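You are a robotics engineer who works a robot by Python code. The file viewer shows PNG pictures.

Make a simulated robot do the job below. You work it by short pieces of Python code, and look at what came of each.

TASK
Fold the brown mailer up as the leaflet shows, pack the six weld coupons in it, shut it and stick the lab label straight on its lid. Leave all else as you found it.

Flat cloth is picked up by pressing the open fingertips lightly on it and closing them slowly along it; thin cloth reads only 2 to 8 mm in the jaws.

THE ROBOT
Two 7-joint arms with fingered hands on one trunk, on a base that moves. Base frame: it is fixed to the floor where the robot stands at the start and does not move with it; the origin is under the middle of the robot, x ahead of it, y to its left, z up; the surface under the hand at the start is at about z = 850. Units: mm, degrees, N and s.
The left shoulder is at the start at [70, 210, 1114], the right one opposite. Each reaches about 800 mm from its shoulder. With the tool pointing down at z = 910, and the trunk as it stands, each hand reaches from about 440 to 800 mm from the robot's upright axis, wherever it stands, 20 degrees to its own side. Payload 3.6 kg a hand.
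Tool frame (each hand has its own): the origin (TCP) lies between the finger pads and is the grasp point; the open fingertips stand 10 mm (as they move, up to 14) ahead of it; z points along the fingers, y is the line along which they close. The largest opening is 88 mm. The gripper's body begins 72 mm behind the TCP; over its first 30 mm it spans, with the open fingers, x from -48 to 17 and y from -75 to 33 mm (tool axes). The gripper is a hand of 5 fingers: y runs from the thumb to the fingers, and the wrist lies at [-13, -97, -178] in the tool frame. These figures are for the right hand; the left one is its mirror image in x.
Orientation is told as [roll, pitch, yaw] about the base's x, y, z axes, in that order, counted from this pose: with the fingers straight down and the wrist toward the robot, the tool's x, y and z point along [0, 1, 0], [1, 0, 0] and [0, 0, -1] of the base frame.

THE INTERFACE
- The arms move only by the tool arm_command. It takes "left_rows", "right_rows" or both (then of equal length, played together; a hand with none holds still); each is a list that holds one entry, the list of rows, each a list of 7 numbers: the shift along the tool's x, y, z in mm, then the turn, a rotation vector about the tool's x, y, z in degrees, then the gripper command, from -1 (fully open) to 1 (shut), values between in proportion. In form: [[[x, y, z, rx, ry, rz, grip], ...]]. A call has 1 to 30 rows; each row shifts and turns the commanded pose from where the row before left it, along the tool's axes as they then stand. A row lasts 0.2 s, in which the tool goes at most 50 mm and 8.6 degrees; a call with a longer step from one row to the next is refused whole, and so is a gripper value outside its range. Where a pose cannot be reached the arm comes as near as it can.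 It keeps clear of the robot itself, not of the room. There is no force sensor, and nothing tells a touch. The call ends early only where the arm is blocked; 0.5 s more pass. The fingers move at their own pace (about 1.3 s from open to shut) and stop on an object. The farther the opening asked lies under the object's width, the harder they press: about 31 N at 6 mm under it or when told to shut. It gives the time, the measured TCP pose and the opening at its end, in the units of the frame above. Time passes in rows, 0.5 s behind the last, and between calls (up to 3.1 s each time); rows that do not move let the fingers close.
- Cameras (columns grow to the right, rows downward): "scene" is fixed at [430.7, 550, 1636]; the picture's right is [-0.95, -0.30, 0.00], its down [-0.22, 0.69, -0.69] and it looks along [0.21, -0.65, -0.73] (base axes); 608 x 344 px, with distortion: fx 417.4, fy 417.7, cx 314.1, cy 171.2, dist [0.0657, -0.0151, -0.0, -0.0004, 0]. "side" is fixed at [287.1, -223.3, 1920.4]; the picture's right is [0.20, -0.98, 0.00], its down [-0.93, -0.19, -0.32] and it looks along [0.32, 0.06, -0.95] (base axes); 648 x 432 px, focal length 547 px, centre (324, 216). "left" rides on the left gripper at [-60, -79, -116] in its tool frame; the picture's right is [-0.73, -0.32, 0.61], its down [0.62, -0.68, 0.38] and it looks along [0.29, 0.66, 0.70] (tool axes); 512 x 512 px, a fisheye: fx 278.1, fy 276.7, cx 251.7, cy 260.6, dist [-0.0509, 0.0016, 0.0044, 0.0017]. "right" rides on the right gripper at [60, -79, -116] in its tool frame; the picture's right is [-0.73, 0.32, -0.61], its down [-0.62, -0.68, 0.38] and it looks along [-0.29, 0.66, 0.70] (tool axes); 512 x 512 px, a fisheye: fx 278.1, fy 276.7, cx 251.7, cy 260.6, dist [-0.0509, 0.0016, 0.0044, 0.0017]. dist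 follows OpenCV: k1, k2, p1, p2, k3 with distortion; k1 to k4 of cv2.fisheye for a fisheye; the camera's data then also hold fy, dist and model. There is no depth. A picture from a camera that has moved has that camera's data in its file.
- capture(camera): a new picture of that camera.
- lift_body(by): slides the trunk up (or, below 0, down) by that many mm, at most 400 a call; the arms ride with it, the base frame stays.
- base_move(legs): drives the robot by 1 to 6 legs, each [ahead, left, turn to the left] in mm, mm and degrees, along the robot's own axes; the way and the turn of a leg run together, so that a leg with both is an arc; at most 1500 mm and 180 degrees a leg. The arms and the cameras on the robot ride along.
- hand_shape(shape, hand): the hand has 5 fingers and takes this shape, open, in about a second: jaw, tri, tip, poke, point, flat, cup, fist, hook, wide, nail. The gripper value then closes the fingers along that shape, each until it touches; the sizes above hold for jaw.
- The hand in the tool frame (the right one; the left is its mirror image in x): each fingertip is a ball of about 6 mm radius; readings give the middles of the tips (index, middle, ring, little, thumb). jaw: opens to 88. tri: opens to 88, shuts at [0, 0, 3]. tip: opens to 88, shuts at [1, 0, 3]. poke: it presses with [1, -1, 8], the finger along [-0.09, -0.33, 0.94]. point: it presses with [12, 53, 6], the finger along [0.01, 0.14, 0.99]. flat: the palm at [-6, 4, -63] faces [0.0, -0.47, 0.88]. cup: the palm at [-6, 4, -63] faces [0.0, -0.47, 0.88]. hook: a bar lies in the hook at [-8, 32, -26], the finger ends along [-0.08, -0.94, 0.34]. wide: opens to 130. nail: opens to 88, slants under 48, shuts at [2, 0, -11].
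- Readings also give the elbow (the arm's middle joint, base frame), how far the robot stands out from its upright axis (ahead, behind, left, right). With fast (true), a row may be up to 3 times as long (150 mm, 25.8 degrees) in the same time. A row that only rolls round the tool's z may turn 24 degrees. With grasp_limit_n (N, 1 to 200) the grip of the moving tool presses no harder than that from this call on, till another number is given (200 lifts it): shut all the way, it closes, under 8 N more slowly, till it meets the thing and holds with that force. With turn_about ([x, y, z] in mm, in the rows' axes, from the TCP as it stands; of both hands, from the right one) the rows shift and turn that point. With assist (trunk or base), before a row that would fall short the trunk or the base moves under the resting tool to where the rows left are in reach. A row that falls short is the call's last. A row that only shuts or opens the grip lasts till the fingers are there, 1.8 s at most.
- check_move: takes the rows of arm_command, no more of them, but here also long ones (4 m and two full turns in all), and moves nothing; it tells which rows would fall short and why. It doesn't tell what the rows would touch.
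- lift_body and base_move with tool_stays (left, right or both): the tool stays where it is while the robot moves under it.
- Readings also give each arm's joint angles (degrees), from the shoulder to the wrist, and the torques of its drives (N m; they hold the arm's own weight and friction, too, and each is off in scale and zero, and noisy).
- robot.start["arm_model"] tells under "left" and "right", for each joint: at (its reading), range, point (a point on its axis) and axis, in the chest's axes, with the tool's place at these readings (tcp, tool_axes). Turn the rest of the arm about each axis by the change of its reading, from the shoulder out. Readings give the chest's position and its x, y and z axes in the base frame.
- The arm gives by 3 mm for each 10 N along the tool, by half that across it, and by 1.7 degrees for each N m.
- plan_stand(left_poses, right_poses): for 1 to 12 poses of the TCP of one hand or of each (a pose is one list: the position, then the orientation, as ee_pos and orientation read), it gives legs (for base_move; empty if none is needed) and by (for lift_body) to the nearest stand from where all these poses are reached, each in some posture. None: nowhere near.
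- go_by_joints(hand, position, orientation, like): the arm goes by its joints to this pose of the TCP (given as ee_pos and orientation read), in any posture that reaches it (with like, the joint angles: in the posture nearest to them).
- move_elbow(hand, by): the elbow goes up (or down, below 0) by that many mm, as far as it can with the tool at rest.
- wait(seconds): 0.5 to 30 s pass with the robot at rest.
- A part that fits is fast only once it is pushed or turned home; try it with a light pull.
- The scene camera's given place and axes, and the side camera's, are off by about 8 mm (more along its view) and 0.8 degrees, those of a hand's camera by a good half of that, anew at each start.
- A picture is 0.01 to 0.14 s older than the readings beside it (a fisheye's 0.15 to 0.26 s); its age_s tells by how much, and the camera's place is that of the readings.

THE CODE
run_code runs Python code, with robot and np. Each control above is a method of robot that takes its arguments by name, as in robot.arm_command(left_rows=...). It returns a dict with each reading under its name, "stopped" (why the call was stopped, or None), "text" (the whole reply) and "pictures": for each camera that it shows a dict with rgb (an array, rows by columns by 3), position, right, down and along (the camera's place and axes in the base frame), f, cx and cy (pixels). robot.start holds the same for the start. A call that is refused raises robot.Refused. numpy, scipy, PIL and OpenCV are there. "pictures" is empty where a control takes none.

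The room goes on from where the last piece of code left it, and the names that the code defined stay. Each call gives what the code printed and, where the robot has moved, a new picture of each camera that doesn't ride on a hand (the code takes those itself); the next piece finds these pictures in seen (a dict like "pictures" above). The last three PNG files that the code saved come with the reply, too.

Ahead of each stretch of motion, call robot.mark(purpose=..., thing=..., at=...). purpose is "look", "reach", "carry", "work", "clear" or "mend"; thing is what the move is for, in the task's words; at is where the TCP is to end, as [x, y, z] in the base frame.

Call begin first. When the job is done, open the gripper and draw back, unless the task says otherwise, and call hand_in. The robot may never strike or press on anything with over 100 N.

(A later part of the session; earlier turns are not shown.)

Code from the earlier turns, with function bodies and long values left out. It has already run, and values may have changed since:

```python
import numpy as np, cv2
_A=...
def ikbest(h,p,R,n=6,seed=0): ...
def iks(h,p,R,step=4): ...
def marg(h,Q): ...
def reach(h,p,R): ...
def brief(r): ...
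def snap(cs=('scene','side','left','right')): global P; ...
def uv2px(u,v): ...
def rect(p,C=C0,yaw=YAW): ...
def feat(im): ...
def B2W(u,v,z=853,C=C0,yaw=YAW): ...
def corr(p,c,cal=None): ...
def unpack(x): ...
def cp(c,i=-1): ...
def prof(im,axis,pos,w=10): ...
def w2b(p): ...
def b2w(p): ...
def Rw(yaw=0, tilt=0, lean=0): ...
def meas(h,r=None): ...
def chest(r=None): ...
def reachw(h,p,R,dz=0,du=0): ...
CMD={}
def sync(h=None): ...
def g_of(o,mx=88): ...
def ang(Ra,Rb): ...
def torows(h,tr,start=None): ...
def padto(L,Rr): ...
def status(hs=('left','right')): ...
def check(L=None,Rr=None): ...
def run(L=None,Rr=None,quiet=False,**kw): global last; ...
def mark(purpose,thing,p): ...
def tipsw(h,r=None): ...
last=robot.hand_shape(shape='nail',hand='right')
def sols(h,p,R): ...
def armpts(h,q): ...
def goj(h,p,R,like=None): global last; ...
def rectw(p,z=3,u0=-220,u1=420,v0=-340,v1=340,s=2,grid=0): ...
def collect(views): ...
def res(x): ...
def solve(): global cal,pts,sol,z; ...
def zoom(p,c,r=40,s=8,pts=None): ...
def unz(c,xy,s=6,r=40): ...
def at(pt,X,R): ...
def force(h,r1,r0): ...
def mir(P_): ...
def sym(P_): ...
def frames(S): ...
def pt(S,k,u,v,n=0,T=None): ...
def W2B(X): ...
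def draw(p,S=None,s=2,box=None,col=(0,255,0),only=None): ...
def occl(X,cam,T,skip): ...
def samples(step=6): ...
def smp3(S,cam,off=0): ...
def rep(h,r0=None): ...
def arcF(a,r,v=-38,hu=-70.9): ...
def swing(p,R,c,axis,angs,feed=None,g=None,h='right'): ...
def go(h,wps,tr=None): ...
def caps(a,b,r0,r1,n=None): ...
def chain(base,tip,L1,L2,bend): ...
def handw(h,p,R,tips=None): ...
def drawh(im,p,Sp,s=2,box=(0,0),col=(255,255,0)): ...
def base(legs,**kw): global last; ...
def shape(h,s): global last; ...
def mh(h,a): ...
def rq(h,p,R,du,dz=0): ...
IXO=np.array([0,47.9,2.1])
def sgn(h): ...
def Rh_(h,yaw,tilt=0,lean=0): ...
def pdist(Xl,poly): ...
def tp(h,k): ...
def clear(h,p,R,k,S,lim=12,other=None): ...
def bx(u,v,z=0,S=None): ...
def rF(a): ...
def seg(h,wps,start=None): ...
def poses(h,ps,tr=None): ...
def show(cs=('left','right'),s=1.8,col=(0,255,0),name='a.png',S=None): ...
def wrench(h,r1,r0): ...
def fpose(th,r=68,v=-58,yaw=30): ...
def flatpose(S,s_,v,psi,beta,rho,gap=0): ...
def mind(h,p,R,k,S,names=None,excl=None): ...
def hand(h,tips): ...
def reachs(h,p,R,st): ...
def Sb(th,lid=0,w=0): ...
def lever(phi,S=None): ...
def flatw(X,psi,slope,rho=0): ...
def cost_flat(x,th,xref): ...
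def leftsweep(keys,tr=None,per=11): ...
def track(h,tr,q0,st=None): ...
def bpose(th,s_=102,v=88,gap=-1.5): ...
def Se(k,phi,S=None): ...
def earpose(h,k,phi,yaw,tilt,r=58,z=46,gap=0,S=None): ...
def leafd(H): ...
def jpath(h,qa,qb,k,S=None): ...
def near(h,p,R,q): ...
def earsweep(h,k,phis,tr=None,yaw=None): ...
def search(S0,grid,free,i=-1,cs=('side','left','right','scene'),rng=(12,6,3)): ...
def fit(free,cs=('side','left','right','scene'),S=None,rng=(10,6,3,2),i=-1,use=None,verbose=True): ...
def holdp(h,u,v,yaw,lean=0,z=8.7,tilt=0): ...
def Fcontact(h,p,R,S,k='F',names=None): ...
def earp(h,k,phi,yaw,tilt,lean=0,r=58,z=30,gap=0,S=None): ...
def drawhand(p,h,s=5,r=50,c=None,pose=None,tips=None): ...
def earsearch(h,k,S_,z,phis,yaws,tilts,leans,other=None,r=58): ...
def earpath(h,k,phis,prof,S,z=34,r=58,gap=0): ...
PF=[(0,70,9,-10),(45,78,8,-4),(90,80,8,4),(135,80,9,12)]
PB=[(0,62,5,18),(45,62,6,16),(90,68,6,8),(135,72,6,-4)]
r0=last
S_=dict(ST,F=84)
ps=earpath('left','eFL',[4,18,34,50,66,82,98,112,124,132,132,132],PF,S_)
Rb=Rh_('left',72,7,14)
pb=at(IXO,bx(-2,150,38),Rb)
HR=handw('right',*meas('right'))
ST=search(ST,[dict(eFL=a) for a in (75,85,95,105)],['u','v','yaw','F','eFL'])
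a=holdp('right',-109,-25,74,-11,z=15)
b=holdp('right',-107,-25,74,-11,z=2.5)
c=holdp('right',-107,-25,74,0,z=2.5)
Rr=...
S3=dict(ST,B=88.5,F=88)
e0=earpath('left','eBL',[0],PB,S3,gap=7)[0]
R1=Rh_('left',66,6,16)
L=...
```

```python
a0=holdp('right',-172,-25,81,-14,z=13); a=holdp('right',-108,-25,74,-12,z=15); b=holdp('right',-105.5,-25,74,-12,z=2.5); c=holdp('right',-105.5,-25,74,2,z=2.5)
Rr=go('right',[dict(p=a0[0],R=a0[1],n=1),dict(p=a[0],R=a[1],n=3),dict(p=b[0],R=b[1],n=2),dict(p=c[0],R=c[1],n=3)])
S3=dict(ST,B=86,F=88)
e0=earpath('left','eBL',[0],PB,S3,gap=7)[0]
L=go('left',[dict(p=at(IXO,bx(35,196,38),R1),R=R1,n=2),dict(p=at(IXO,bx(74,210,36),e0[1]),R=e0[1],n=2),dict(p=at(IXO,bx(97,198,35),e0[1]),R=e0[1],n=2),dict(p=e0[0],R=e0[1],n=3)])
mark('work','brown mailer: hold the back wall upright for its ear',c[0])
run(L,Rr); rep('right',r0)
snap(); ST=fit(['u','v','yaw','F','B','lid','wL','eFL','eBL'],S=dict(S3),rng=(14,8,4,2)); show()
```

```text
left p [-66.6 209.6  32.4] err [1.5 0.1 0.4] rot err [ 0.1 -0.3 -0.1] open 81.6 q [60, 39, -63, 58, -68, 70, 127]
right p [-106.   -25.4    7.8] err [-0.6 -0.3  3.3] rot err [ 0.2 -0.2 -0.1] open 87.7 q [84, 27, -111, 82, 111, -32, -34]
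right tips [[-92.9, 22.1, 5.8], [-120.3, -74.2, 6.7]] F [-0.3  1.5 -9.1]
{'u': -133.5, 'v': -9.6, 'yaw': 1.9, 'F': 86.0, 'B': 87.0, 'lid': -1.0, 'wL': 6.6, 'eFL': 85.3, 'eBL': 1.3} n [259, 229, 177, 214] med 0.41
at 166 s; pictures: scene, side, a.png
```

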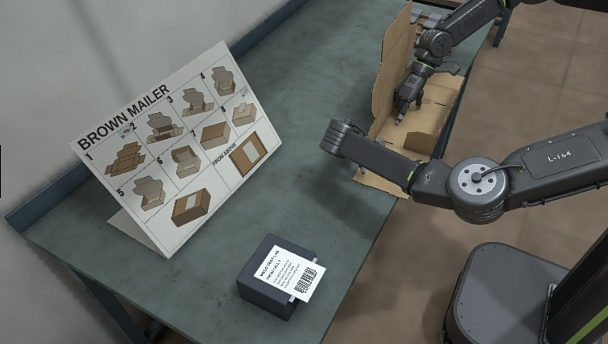

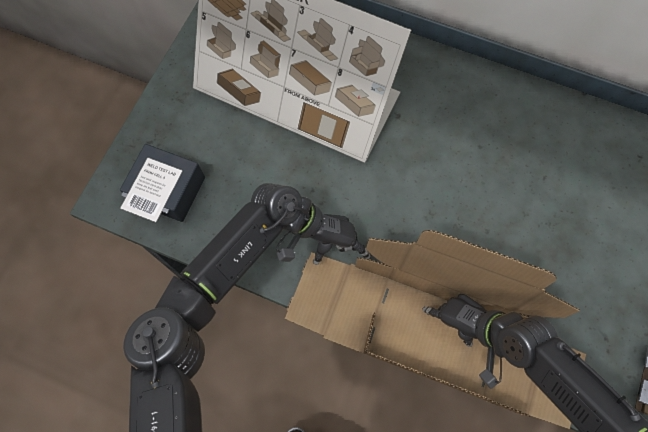

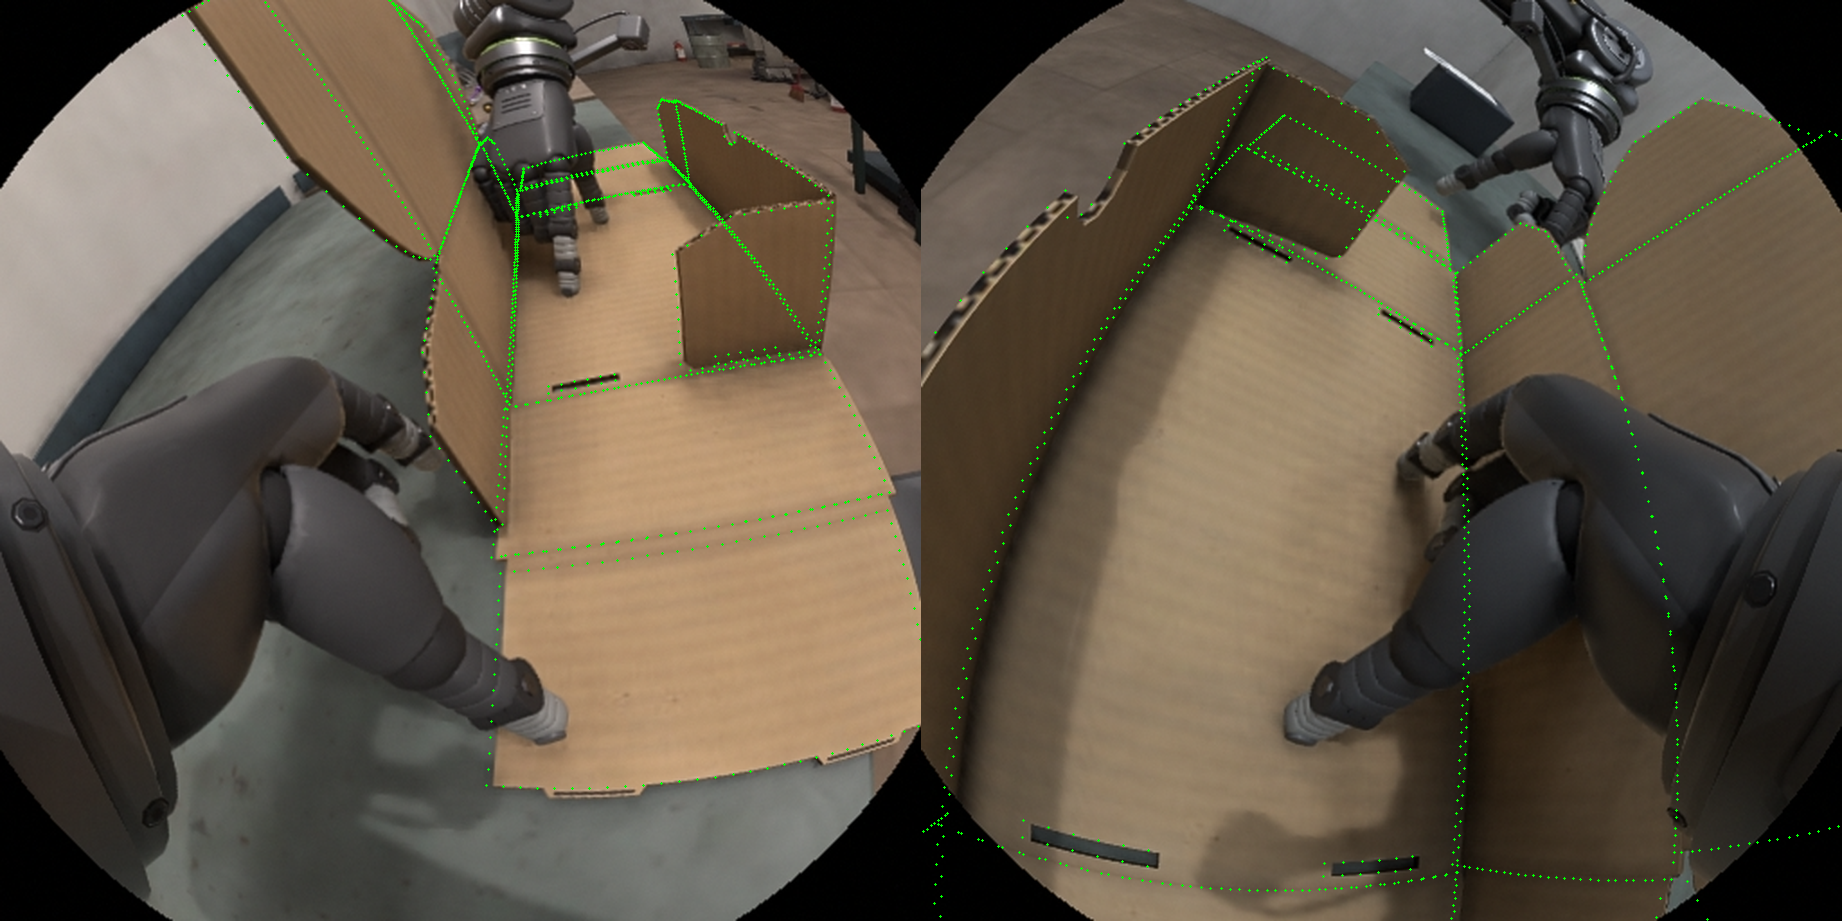

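```python
S_=dict(ST,B=87.5)
phs=[4,18,34,50,66,82,98,112,126,138,138,138]
PB=[(0,62,5,18),(45,62,6,16),(90,68,6,8),(140,72,6,-5)]
ps=earpath('left','eBL',phs,PB,S_,r=57)
L=poses('left',ps)
pe=earpath('left','eBL',[108],PB,S_,r=57,z=40)[0]; pf=earpath('left','eBL',[84],PB,S_,r=57,z=62)[0]
Rb=Rh_('left',76,4,0); pb=at(IXO,bx(14,122,96),Rb)
L=go('left',[dict(p=pe[0],R=pe[1],n=1),dict(p=pf[0],R=Rh_('left',74,5,0),n=1),dict(p=pb,R=Rb,n=1)],L)
HR=handw('right',*meas('right'))
for x,a in zip(L,phs+[108,92,92]): print(a,clear('left',x[0],x[1],'nail88',dict(S_,eBL=a),lim=7,other=HR))
print(track('left',L,last['left_joint angles'])[::3])
Rr=go('right',[dict(p=CMD['right'][0]+[0,0,-1.2],n=1)])
mark('work','brown mailer: fold the back left ear in',ps[-1][0])
run(L,Rr); rep('right',r0)
snap(); ST=search(ST,[dict(eBL=a) for a in (80,90,100)],['u','v','yaw','F','B','eFL','eBL']); show()
```

```text
4 {'eBL': (0, (-5, 46, -24))}
18 {'eBL': (0, (-4, 48, -14))}
34 {'eBL': (0, (0, 47, 2))}
50 {'eBL': (0, (-4, 48, -14))}
66 {'eBL': (0, (-4, 48, -14))}
82 {'eBL': (0, (-4, 48, -14))}
98 {'eBL': (0, (0, 47, 2))}
112 {'eBL': (0, (0, 47, 2))}
126 {'eBL': (0, (0, 47, 2))}
138 {'eBL': (0, (0, 47, 2))}
138 {'eBL': (0, (0, 47, 2))}
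138 {'eBL': (0, (0, 47, 2))}
108 {'eBL': (0, (0, 47, 2))}
92 {'eBL': (6, (-1, 48, -3))}
92 {}
[([61, 42, -68, 63, -65, 66, 128], 14, 4), ([66, 52, -83, 81, -60, 52, 132], 28, 5), ([72, 52, -92, 92, -68, 42, 136], 36, 3), ([79, 47, -101, 95, -79, 32, 143], 28, 3), ([75, 51, -95, 94, -70, 39, 138], 33, 8)]
left p [-133.2  160.4   95.2] err [1.9 1.1 0.4] rot err [0.1 0.  0. ] open 79.9 q [61, 52, -65, 98, -82, 60, 139]
right p [-104.1  -22.9    8.3] err [1.4 2.1 5. ] rot err [ 0.4 -0.1 -0.1] open 72.4 q [84, 27, -111, 81, 112, -32, -34]
right tips [[-90.8, 22.4, 6.7], [-117.8, -70.9, 7.4]] F [ -0.   -2.  -11.9]
{'u': -132.8, 'v': -10.1, 'yaw': 2.0, 'F': 87.7, 'B': 86.5, 'eFL': 86.9, 'eBL': 88.0} n [198, 263, 148, 216] med 0.58
at 170 s; pictures: scene, side, a.png
```

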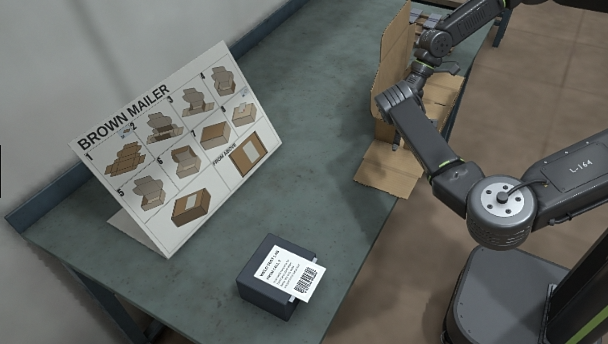

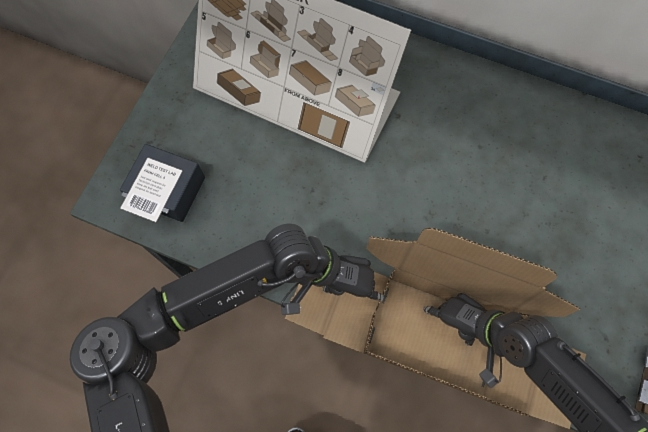

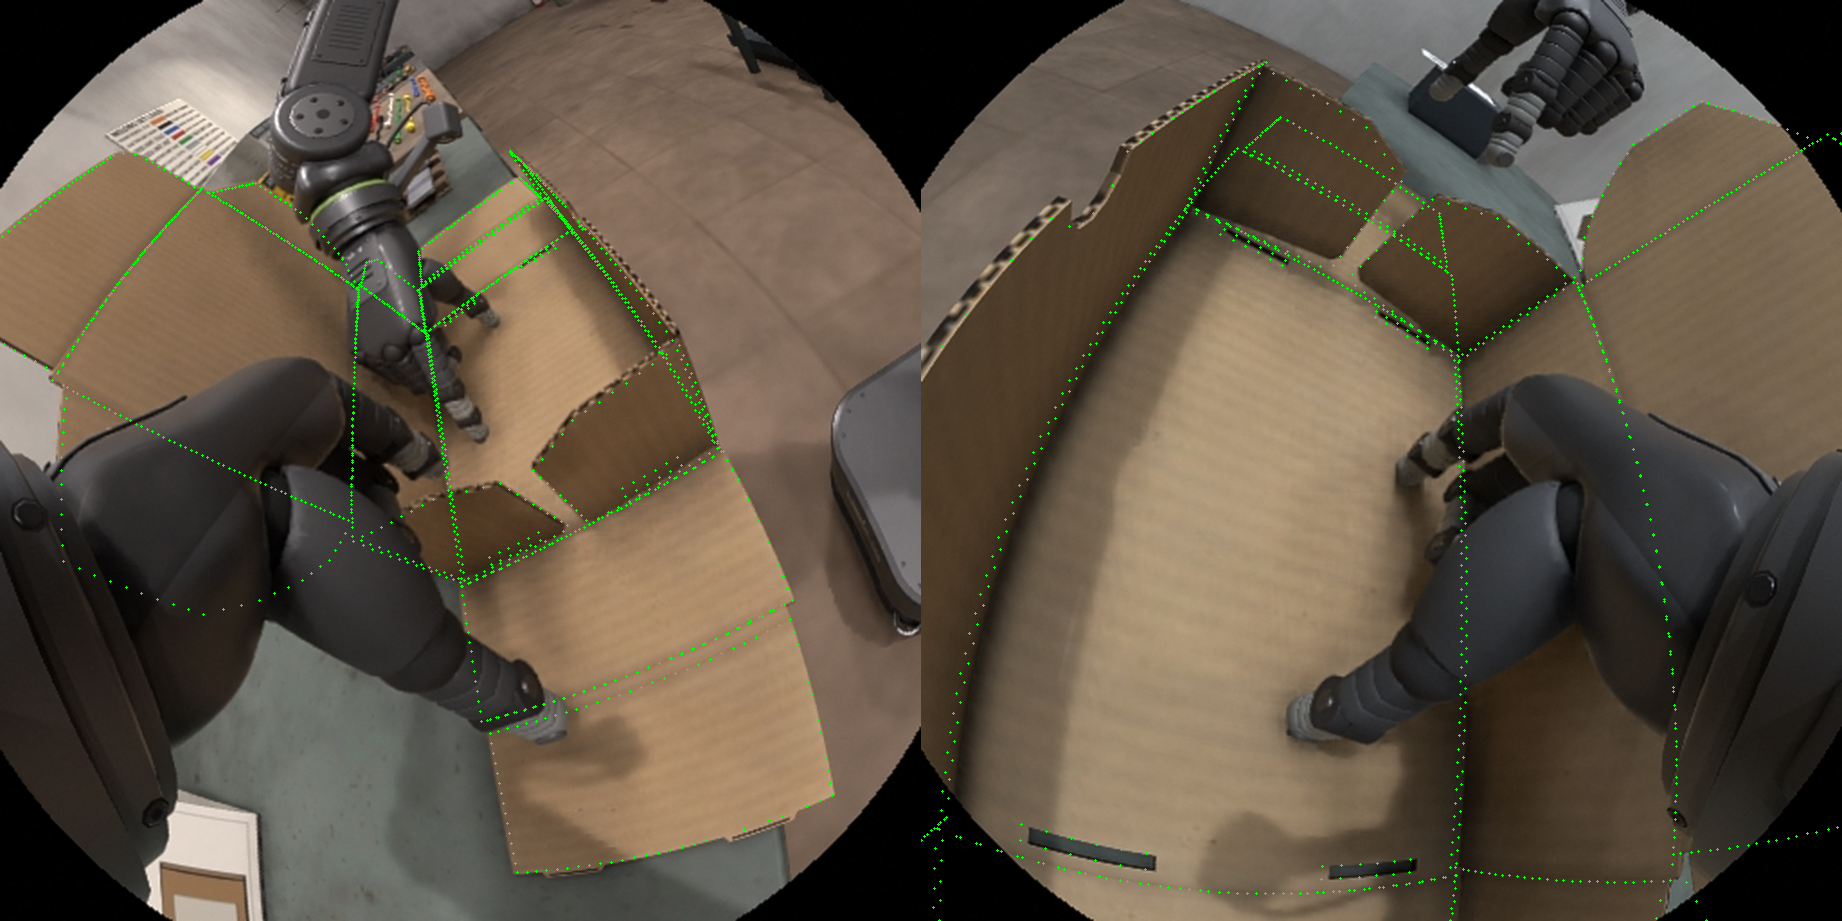

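```python
S4=dict(ST,B=88)
hl=holdp('left',-150,27,80,0,z=17); hl0=holdp('left',-146,40,79,0,z=96,tilt=2); hl1=holdp('left',-149,28,80,0,z=80)
L=go('left',[dict(n=2),dict(p=hl0[0],R=hl0[1],n=4),dict(p=hl1[0],R=hl1[1],n=1),dict(p=hl[0],R=hl[1],n=3)])
e0=earpath('right','eBR',[0],PB,S4,gap=6,z=28,r=57)[0]
a=holdp('right',-112,-30,74,0,z=22); R1=Rh_('right',68,5,6); R2=Rh_('right',64,5,15)
Rr=go('right',[dict(p=a[0],R=a[1],n=1),dict(p=at(IXO,bx(22,-170,36),R1),R=R1,n=5),dict(p=at(IXO,bx(48,-203,34),R2),R=R2,n=1),dict(p=at(IXO,bx(78,-208,32),e0[1]),R=e0[1],n=1),dict(p=at(IXO,bx(96,-196,31),e0[1]),R=e0[1],n=1),dict(p=e0[0],R=e0[1],n=2)])
L,Rr=padto(L,Rr)
for x,y in zip(L,Rr): print(clear('left',x[0],x[1],'nail88',S4,lim=9,other=handw('right',y[0],y[1],tp('right','nail88'))),clear('right',y[0],y[1],'nail88',S4,lim=9))
print(track('left',L,last['left_joint angles'])[-1]); print(track('right',Rr,last['right_joint angles'])[::2])
for k,P_ in (('eBR',PB),('eFR',PF)): print(track('right',earpath('right',k,[0,45,90,138],P_,S4),last['right_joint angles']))
check(L,Rr)
```

```text
{} {}
{} {}
{} {}
{} {}
{} {}
{} {}
{} {}
{} {}
{} {}
{'floor': (7, (0, -49, 2))} {}
{'floor': (7, (0, -49, 2))} {'eBR': (8, (5, 46, -24))}
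{'floor': (7, (0, -49, 2))} {'eBR': (4, (6, 44, -35))}
([63, 33, -80, 93, -96, 52, 152], 20, 0)
[([87, 30, -113, 86, 108, -31, -30], 34, 5), ([85, 42, -110, 89, 116, -34, -42], 37, 6), ([77, 54, -98, 88, 120, -43, -53], 37, 6), ([75, 55, -95, 77, 130, -53, -62], 28, 8), ([79, 43, -104, 51, 147, -64, -70], 16, 15), ([77, 39, -101, 47, 145, -64, -69], 16, 3)]
[([77, 41, -98, 54, 141, -62, -64], 19, 30), ([82, 51, -107, 75, 142, -49, -62], 22, 20), ([91, 51, -119, 88, 141, -36, -63], 23, 12), ([95, 45, -125, 94, 129, -21, -56], 22, 15)]
[([92, 78, -125, 120, 105, -18, -53], 22, 50), ([81, 67, -107, 103, 125, -35, -71], 38, 20), ([76, 57, -98, 92, 127, -46, -67], 34, 10), ([75, 51, -98, 91, 129, -48, -62], 32, 5)]
every row is in reach
left fingertips at the last pose, as now bent (base frame): [[432.0, -414.0, 867.0], [440.0, -365.0, 910.0], [454.0, -362.0, 916.0], [464.0, -362.0, 922.0], [434.0, -318.0, 869.0]]
right fingertips at the last pose, as now bent (base frame): [[503.0, -593.0, 877.0], [485.0, -646.0, 912.0], [495.0, -658.0, 914.0], [502.0, -665.0, 916.0], [443.0, -667.0, 871.0]]
at 172 s; pictures: scene, side
```

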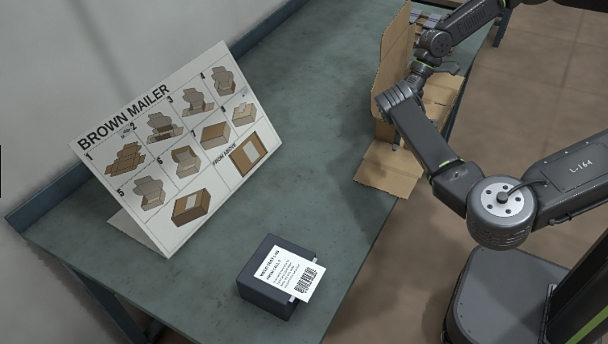

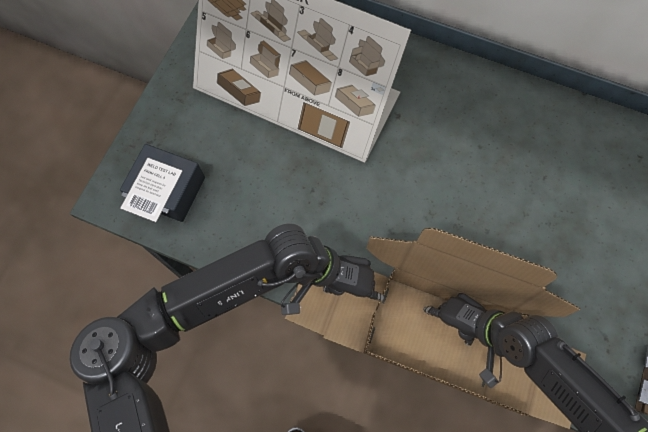

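```python
e1=earpath('right','eBR',[0],PB,S4,gap=-13,z=28,r=57)[0]
Rr=go('right',[dict(p=e1[0],R=e1[1],n=3)],Rr)
mark('reach','brown mailer: back right ear',e1[0])
run(L,Rr)
snap(); ST=fit(['u','v','yaw','F','B','lid','eBR','wR'],S=dict(S4,u=-137,yaw=-0.3),rng=(14,8,4,2)); show()
```

```text
left p [-149.5   27.7   18.3] err [ 0.5  0.7 -0.7] rot err [ 0.1  0.  -0.1] open 79.9 q [60, 34, -76, 94, -99, 54, 152]
right p [ -75.3 -222.    27. ] err [ 1.2  0.3 -0.2] rot err [ 0.1 -0.   0.1] open 87.5 q [76, 45, -97, 61, 138, -58, -62]
{'u': -136.4, 'v': -7.9, 'yaw': 0.1, 'F': 88.2, 'B': 90.9, 'lid': -0.1, 'eBR': 1.4, 'wR': 2.4} n [270, 189, 228, 321] med 0.44
at 177 s; pictures: scene, side, a.png
```

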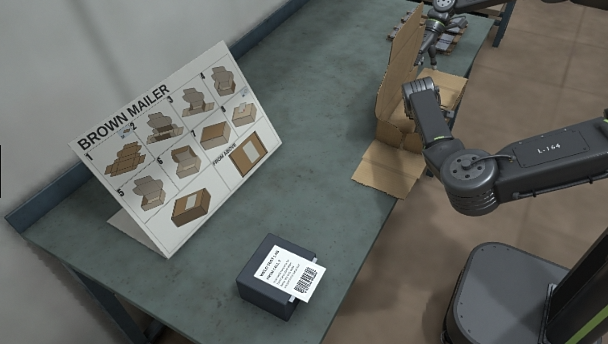

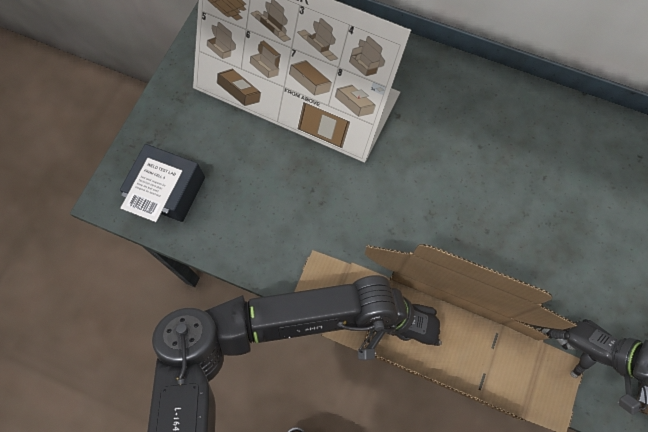

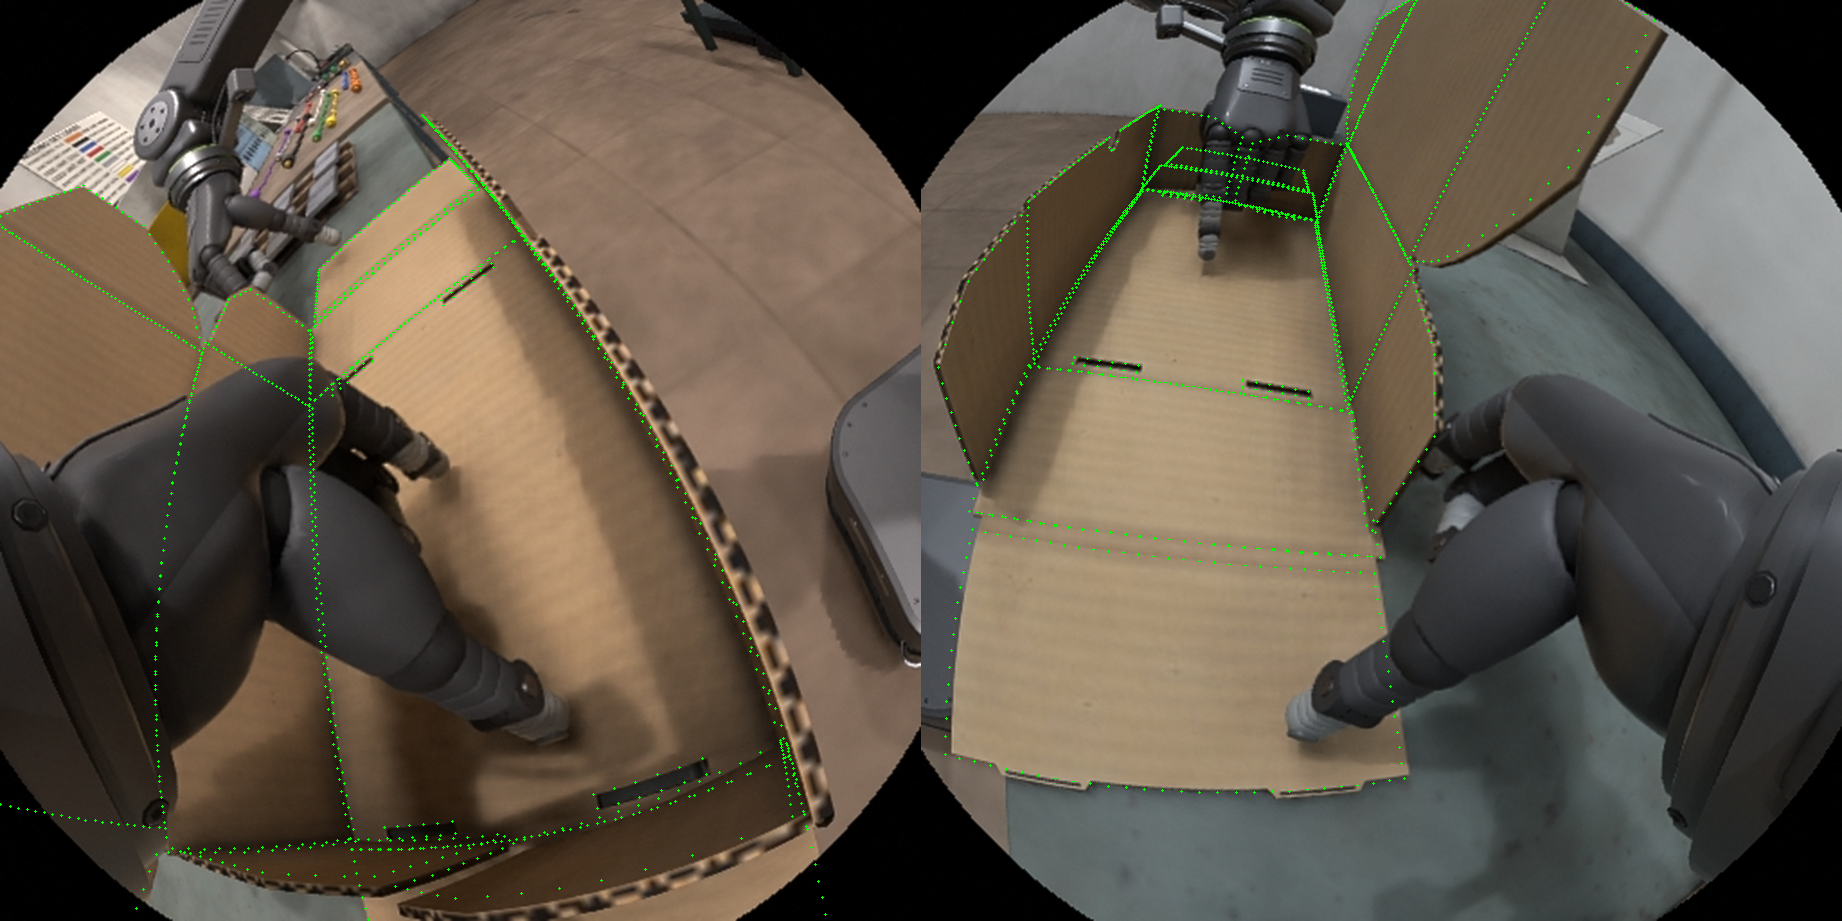

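```python
X=bx(28,26); 
print([(l,float(Fcontact('left',*holdp('left',X[0],X[1],74,l),ST,'B',['B','lid','wL']))) for l in (-8,-4,0,2)])
a=holdp('left',X[0],X[1],74,-7,z=15); b=holdp('left',X[0],X[1],74,-7,z=0.5); c=holdp('left',X[0],X[1],74,2,z=0.5)
L=go('left',[dict(p=a[0],R=a[1],n=2),dict(p=b[0],R=b[1],n=2),dict(p=c[0],R=c[1],n=2)])
S_=dict(ST,B=87.3)
phs=[6,19,34,50,66,82,98,112,126,140,140,140]
ps=earpath('right','eBR',phs,PB,S_,r=57,z=33)
Rr=go('right',[dict(n=6)]); Rr=poses('right',ps,Rr)
pe=earpath('right','eBR',[108],PB,S_,r=57,z=35)[0]
R1=Rh_('right',72,7,0)
Rr=go('right',[dict(p=pe[0],R=pe[1],n=1),dict(p=at(IXO,bx(5,-150,36),R1),R=R1,n=2)],Rr)
HL=handw('left',*c,tp('left','nail88'))
for x in L[:4]: print(clear('left',x[0],x[1],'nail88',ST,lim=5))
for x,a_ in zip(Rr[6:],phs+[108,92,92]): print(a_,clear('right',x[0],x[1],'nail88',dict(S_,eBR=a_),lim=7,other=HL))
print(track('left',L,last['left_joint angles'])[-1])
mark('work','brown mailer: fold the back right ear in',ps[-1][0])
r0=last
run(L,Rr); rep('left',r0)
snap(); ST=search(S_,[dict(eBR=a) for a in (80,90,100)],['u','v','yaw','F','B','eBR','wR']); show()
```

```text
[(-8, 95.0), (-4, 91.5), (0, 88.0), (2, 86.5)]
{}
{}
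{'floor': (-2, (0, -50, 2)), 'table': 0}
{'floor': (-7, (0, -50, 2)), 'table': -7}
6 {'eBR': (-1, (6, 45, -30))}
19 {'eBR': (0, (4, 48, -14))}
34 {'eBR': (0, (4, 48, -14))}
50 {'eBR': (0, (4, 48, -14))}
66 {'eBR': (0, (4, 48, -14))}
82 {'eBR': (0, (4, 48, -14))}
98 {'eBR': (0, (0, 47, 2))}
112 {'eBR': (0, (0, 47, 2))}
126 {'eBR': (0, (0, 47, 2))}
140 {'eBR': (0, (0, 47, 2))}
140 {'eBR': (0, (0, 47, 2))}
140 {'eBR': (0, (0, 47, 2))}
108 {'eBR': (-6, (6, 45, -30))}
92 {'eBR': (-3, (6, 45, -30))}
92 {'eBR': (7, (4, 48, -14))}
([58, 26, -71, 81, -100, 56, 150], 22, 4)
left p [-107.1   19.6    7.5] err [1.3 1.4 5. ] rot err [ 0.3 -0.1 -0.1] open 79.0 q [62, 27, -76, 81, -96, 54, 151]
right p [-146.4 -201.4   31.9] err [-0.6  1.9 -0.3] rot err [-0.1 -0.2 -0.1] open 86.6 q [81, 61, -106, 97, 123, -35, -60]
left tips [[-94.0, -28.2, 6.7], [-120.2, 67.0, 6.6]] F [  2.6  -4.1 -11.4]
{'u': -136.5, 'v': -7.7, 'yaw': 0.2, 'F': 87.3, 'B': 84.8, 'eBR': 90.3, 'wR': 1.8} n [274, 210, 217, 318] med 0.46
at 182 s; pictures: scene, side, a.png
```

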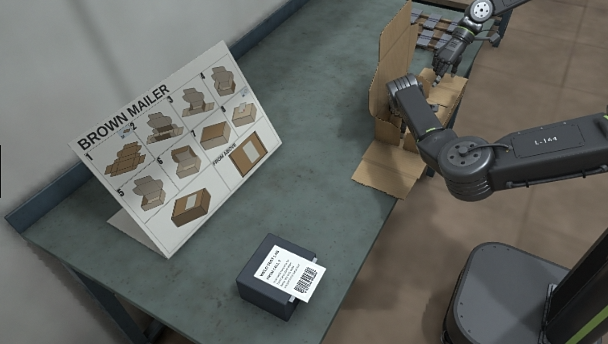

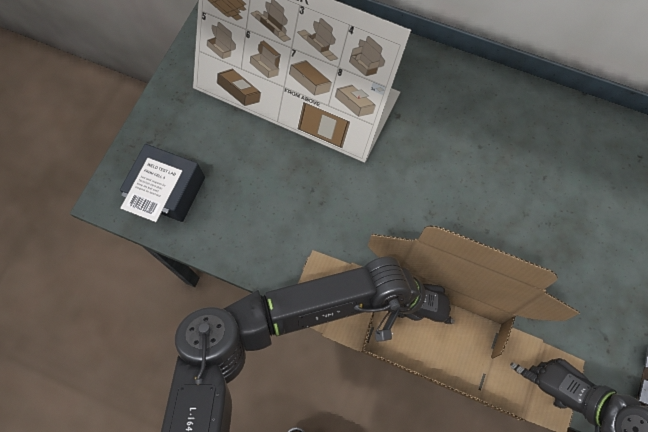

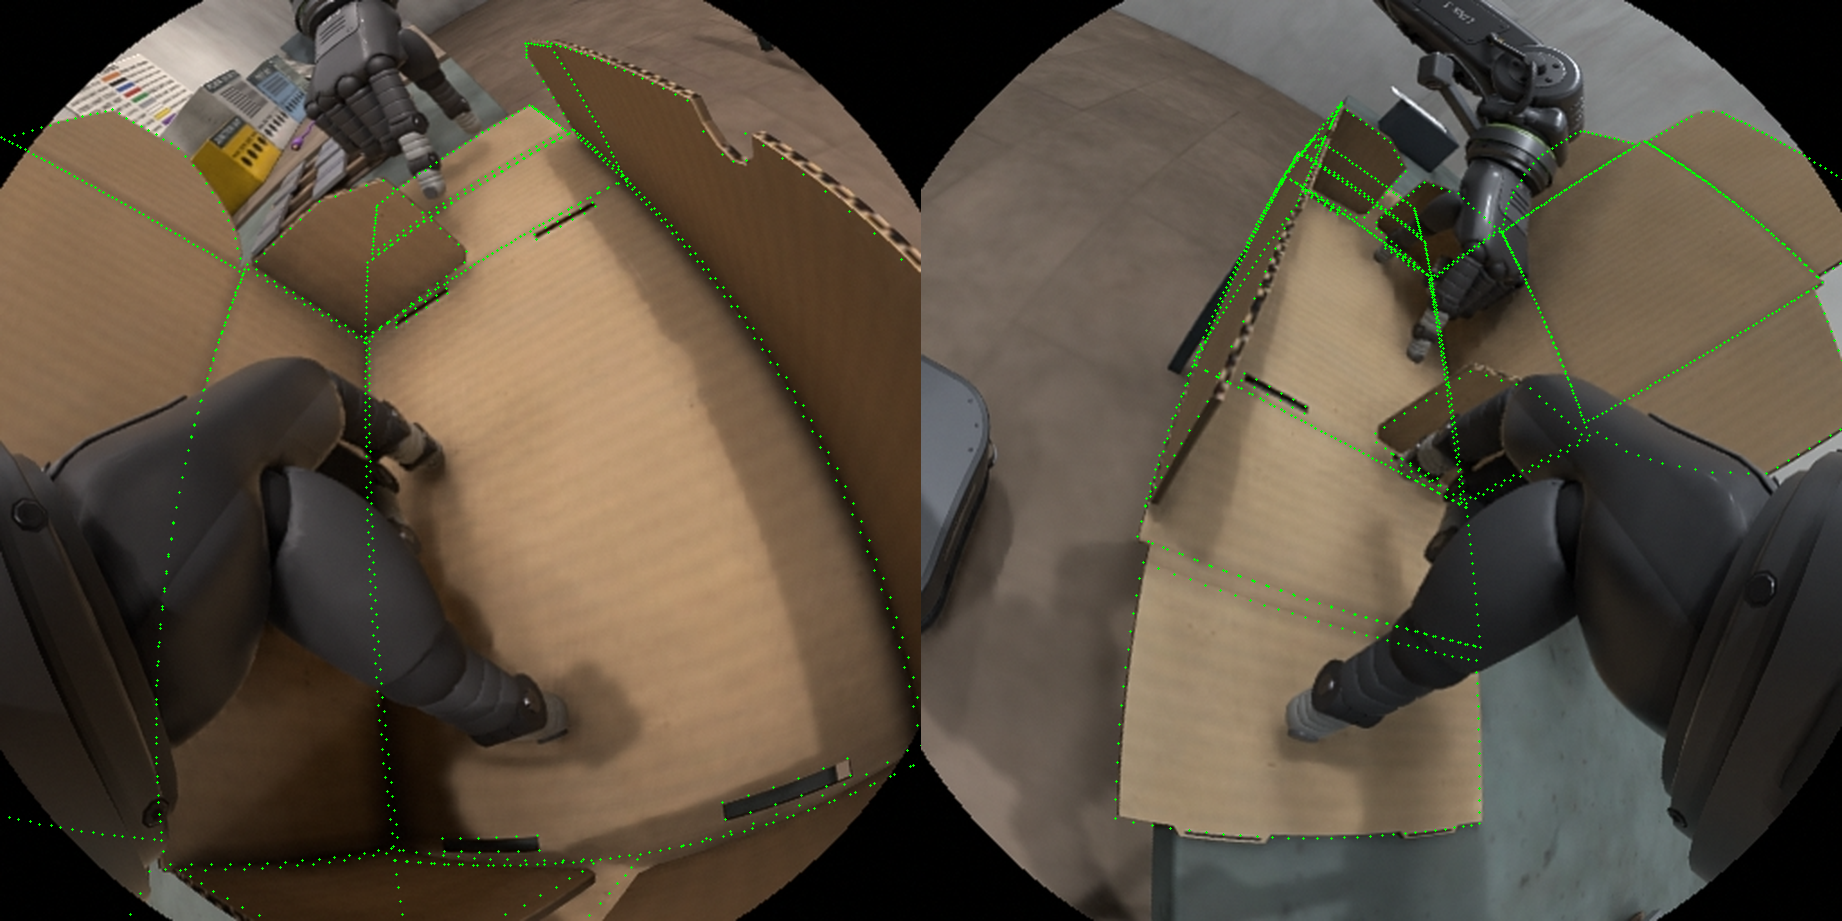

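```python
S_=dict(ST,F=90)
PF=[(0,70,7,-12),(45,78,7,-4),(90,80,7,4),(140,80,8,12)]
e0=earpath('right','eFR',[0],PF,dict(ST),gap=6,z=31,r=57)[0]
R1=Rh_('right',71,7,-6)
Rr=go('right',[dict(p=at(IXO,bx(-48,-200,35),R1),R=R1,n=2),dict(p=at(IXO,bx(-80,-205,33),e0[1]),R=e0[1],n=1),dict(p=at(IXO,bx(-95,-192,33),e0[1]),R=e0[1],n=1),dict(p=e0[0],R=e0[1],n=1)])
n0=len(Rr)
phs=[0,8,20,34,50,66,82,98,112,126,140,140,140]
ps=earpath('right','eFR',phs,PF,S_,r=57,z=31)
Rr=poses('right',ps,Rr)
pe=earpath('right','eFR',[110],PF,S_,r=57,z=33)[0]
R1=Rh_('right',74,9,4)
Rr=go('right',[dict(p=pe[0],R=pe[1],n=1),dict(p=at(IXO,bx(-36,-150,42),R1),R=R1,n=2)],Rr)
HL=handw('left',*meas('left'))
for x,a_ in zip(Rr,[0]*n0+phs+[110,92,92]): print(a_,clear('right',x[0],x[1],'nail88',dict(S_,eFR=a_),lim=7,other=HL))
print([t[1] for t in track('right',Rr,last['right_joint angles'])]); check(None,Rr)
```

```text
0 {}
0 {}
0 {}
0 {}
0 {}
0 {'eFR': (0, (0, 47, 2))}
8 {'eFR': (0, (0, 47, 2))}
20 {'eFR': (0, (0, 47, 2))}
34 {'eFR': (0, (0, 47, 2))}
50 {'eFR': (0, (0, 47, 2))}
66 {'eFR': (0, (0, 47, 2))}
82 {'eFR': (0, (0, 47, 2))}
98 {'eFR': (0, (0, 47, 2))}
112 {'eFR': (0, (4, 48, -14))}
126 {'eFR': (0, (4, 48, -14)), 'eBR': (-1, (-33, 24, -39))}
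140 {'eFR': (0, (0, 47, 2)), 'eBR': (-1, (-34, 22, -45))}
140 {'eFR': (0, (0, 47, 2)), 'eBR': (-1, (-34, 22, -45))}
140 {'eFR': (0, (0, 47, 2)), 'eBR': (-1, (-34, 22, -45))}
110 {'eFR': (0, (4, 48, -14))}
92 {'eFR': (5, (0, 47, 2))}
92 {}
[37, 31, 22, 20, 19, 20, 24, 29, 34, 40, 38, 35, 32, 31, 30, 30, 30, 30, 30, 32, 35]
every row is in reach
right fingertips at the last pose, as now bent (base frame): [[375.0, -543.0, 892.0], [358.0, -599.0, 924.0], [369.0, -609.0, 930.0], [376.0, -615.0, 934.0], [330.0, -630.0, 877.0]]
at 184 s; pictures: scene, side
```

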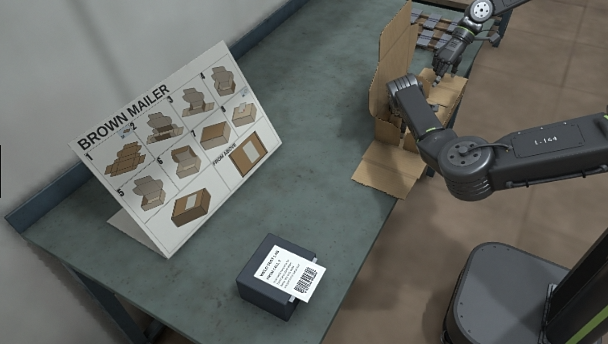

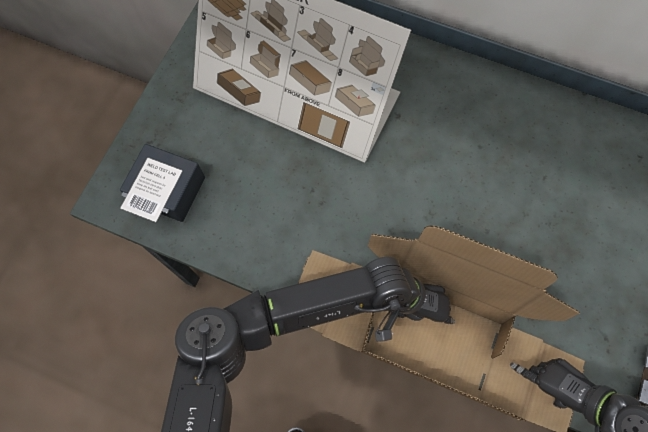

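```python
PF=[(0,70,7,-12),(45,78,7,-4),(90,78,8,3),(140,75,9,6)]
Rr=Rr[:n0]; ps=earpath('right','eFR',phs,PF,S_,r=57,z=32); Rr=poses('right',ps,Rr)
pe=earpath('right','eFR',[110],PF,S_,r=57,z=33)[0]
R1=Rh_('right',72,10,2)
Rr=go('right',[dict(p=pe[0],R=pe[1],n=1),dict(p=at(IXO,bx(-36,-150,42),R1),R=R1,n=2)],Rr)
print([clear('right',x[0],x[1],'nail88',dict(S_,eFR=a_),lim=7) for x,a_ in zip(Rr[-5:],[140,140,110,92,92])])
mark('work','brown mailer: fold the front right ear in',ps[-1][0])
run(None,Rr); rep('left',r0)
snap(); ST=search(S_,[dict(eFR=a) for a in (80,90,100)],['u','v','yaw','F','B','eBR','eFR']); show()
```

```text
[{'eFR': (-2, (4, 48, -14))}, {'eFR': (-2, (4, 48, -14))}, {'eFR': (0, (4, 48, -14))}, {'eFR': (5, (0, 47, 2))}, {}]
left p [-107.    19.3    7.4] err [1.3 1.1 4.9] rot err [ 0.6 -0.2 -0.1] open 79.8 q [61, 27, -76, 81, -97, 53, 151]
right p [-186.4 -201.2   33. ] err [ 0.1  1.9 -2.7] rot err [-0.2  0.1  0. ] open 86.5 q [77, 66, -104, 104, 124, -34, -62]
left tips [[-93.5, -29.4, 5.9], [-120.2, 66.7, 6.7]] F [  1.9  -3.8 -11.9]
{'u': -135.9, 'v': -8.4, 'yaw': 0.2, 'F': 90.0, 'B': 84.9, 'eBR': 89.1, 'eFR': 91.7} n [311, 179, 223, 334] med 0.48
at 190 s; pictures: scene, side, a.png
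```

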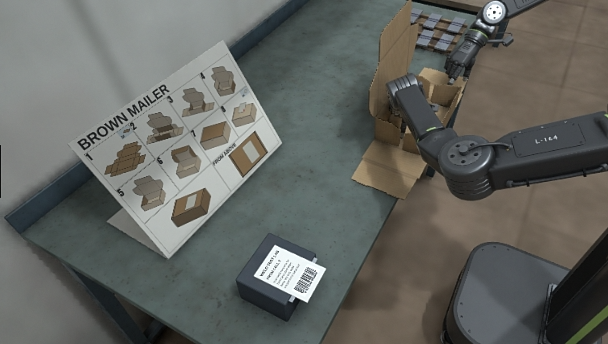

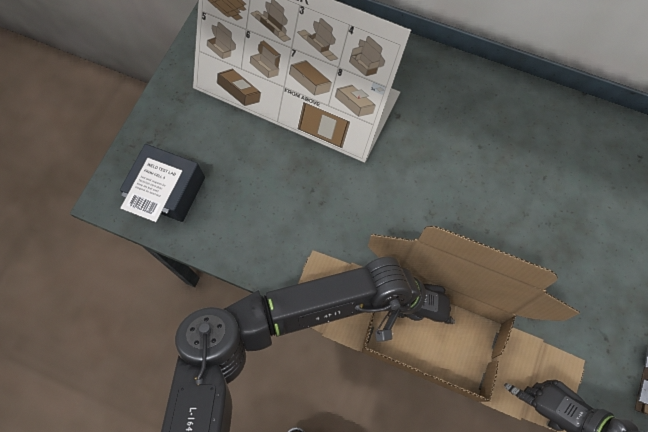

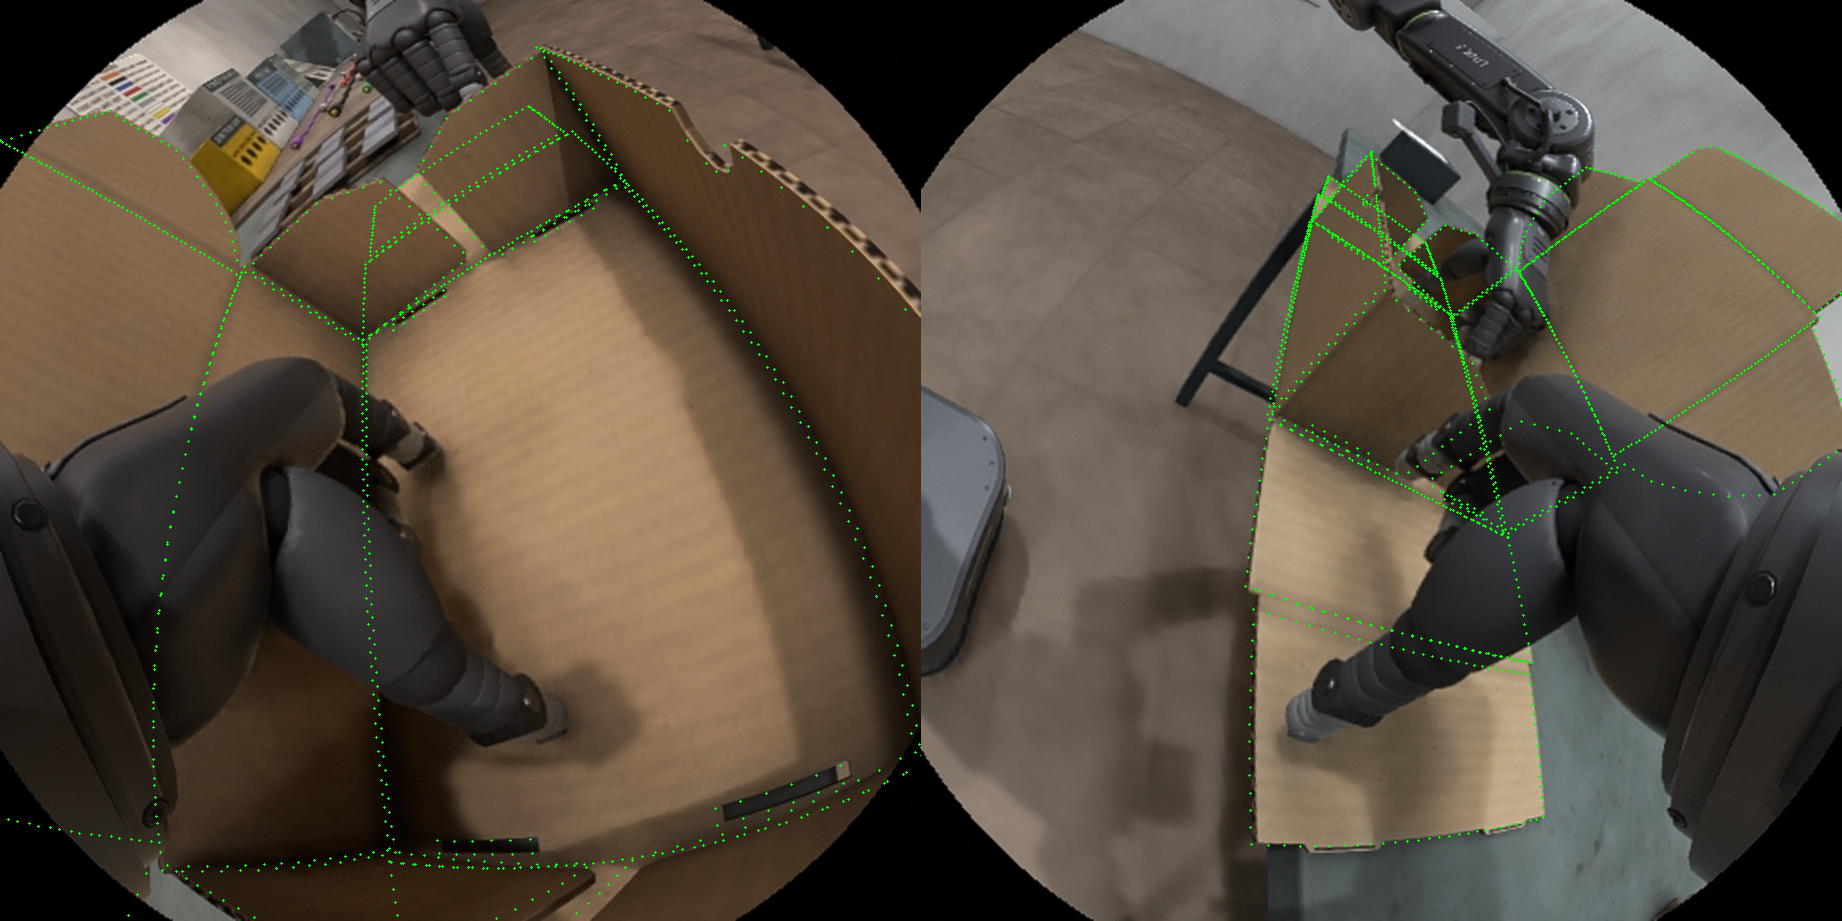

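```python
qR=np.array(last['right_joint angles'])
X=np.array([-199.5,bx(-70,-256)[1],-14.])
for yaw in (15,30,45,60):
  for tilt in (40,50,60,70):
    o=[]
    for lean in (-15,0,15):
        R=Rh_('right',yaw,tilt,lean); p=at(IXO,X,R); Q=sols('right',p,R)
        if len(Q)==0: o.append(None); continue
        m=marg('right',Q); sel=(Q[:,5]<0); mm=m[sel].max() if sel.any() else -99
        z=R[:,2]; o.append((int(mm),int(m.max()),int(np.degrees(np.arctan2(-z[2],z[0])))))
    print(yaw,tilt,o)
print(_A['right'][5])
```

```text
15 40 [(27, 27, 47), (31, 31, 50), (38, 38, 54)]
15 50 [(35, 35, 38), (34, 39, 40), (37, 45, 43)]
15 60 [(32, 40, 28), (27, 41, 30), (28, 38, 33)]
15 70 [(21, 36, 19), (22, 32, 20), (17, 24, 22)]
30 40 [(32, 32, 47), (39, 39, 53), (36, 48, 61)]
30 50 [(36, 41, 38), (37, 46, 44), (27, 38, 50)]
30 60 [(27, 41, 29), (26, 37, 33), (19, 25, 39)]
30 70 [(23, 30, 19), (17, 23, 22), (8, 11, 26)]
45 40 [(40, 41, 49), (35, 48, 59), (24, 32, 70)]
45 50 [(35, 45, 41), (27, 36, 49), (16, 21, 61)]
45 60 [(25, 34, 31), (16, 23, 39), (6, 9, 49)]
45 70 [(14, 20, 21), (7, 9, 27), (-5, -5, 35)]
60 40 [(31, 43, 54), (23, 30, 67), (11, 14, 83)]
60 50 [(23, 31, 46), (14, 19, 59), (1, 3, 76)]
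60 60 [(14, 19, 36), (4, 6, 49), (-10, -10, 68)]
60 70 [(4, 6, 25), (-7, -7, 36), None]
[[ -66.  170.]
 [ -23.  147.]
 [-147.  147.]
 [   2.  144.]
 [-164.  164.]
 [ -81.   81.]
 [-172.  172.]]
at 190 s; pictures: none, as the robot has not moved
```

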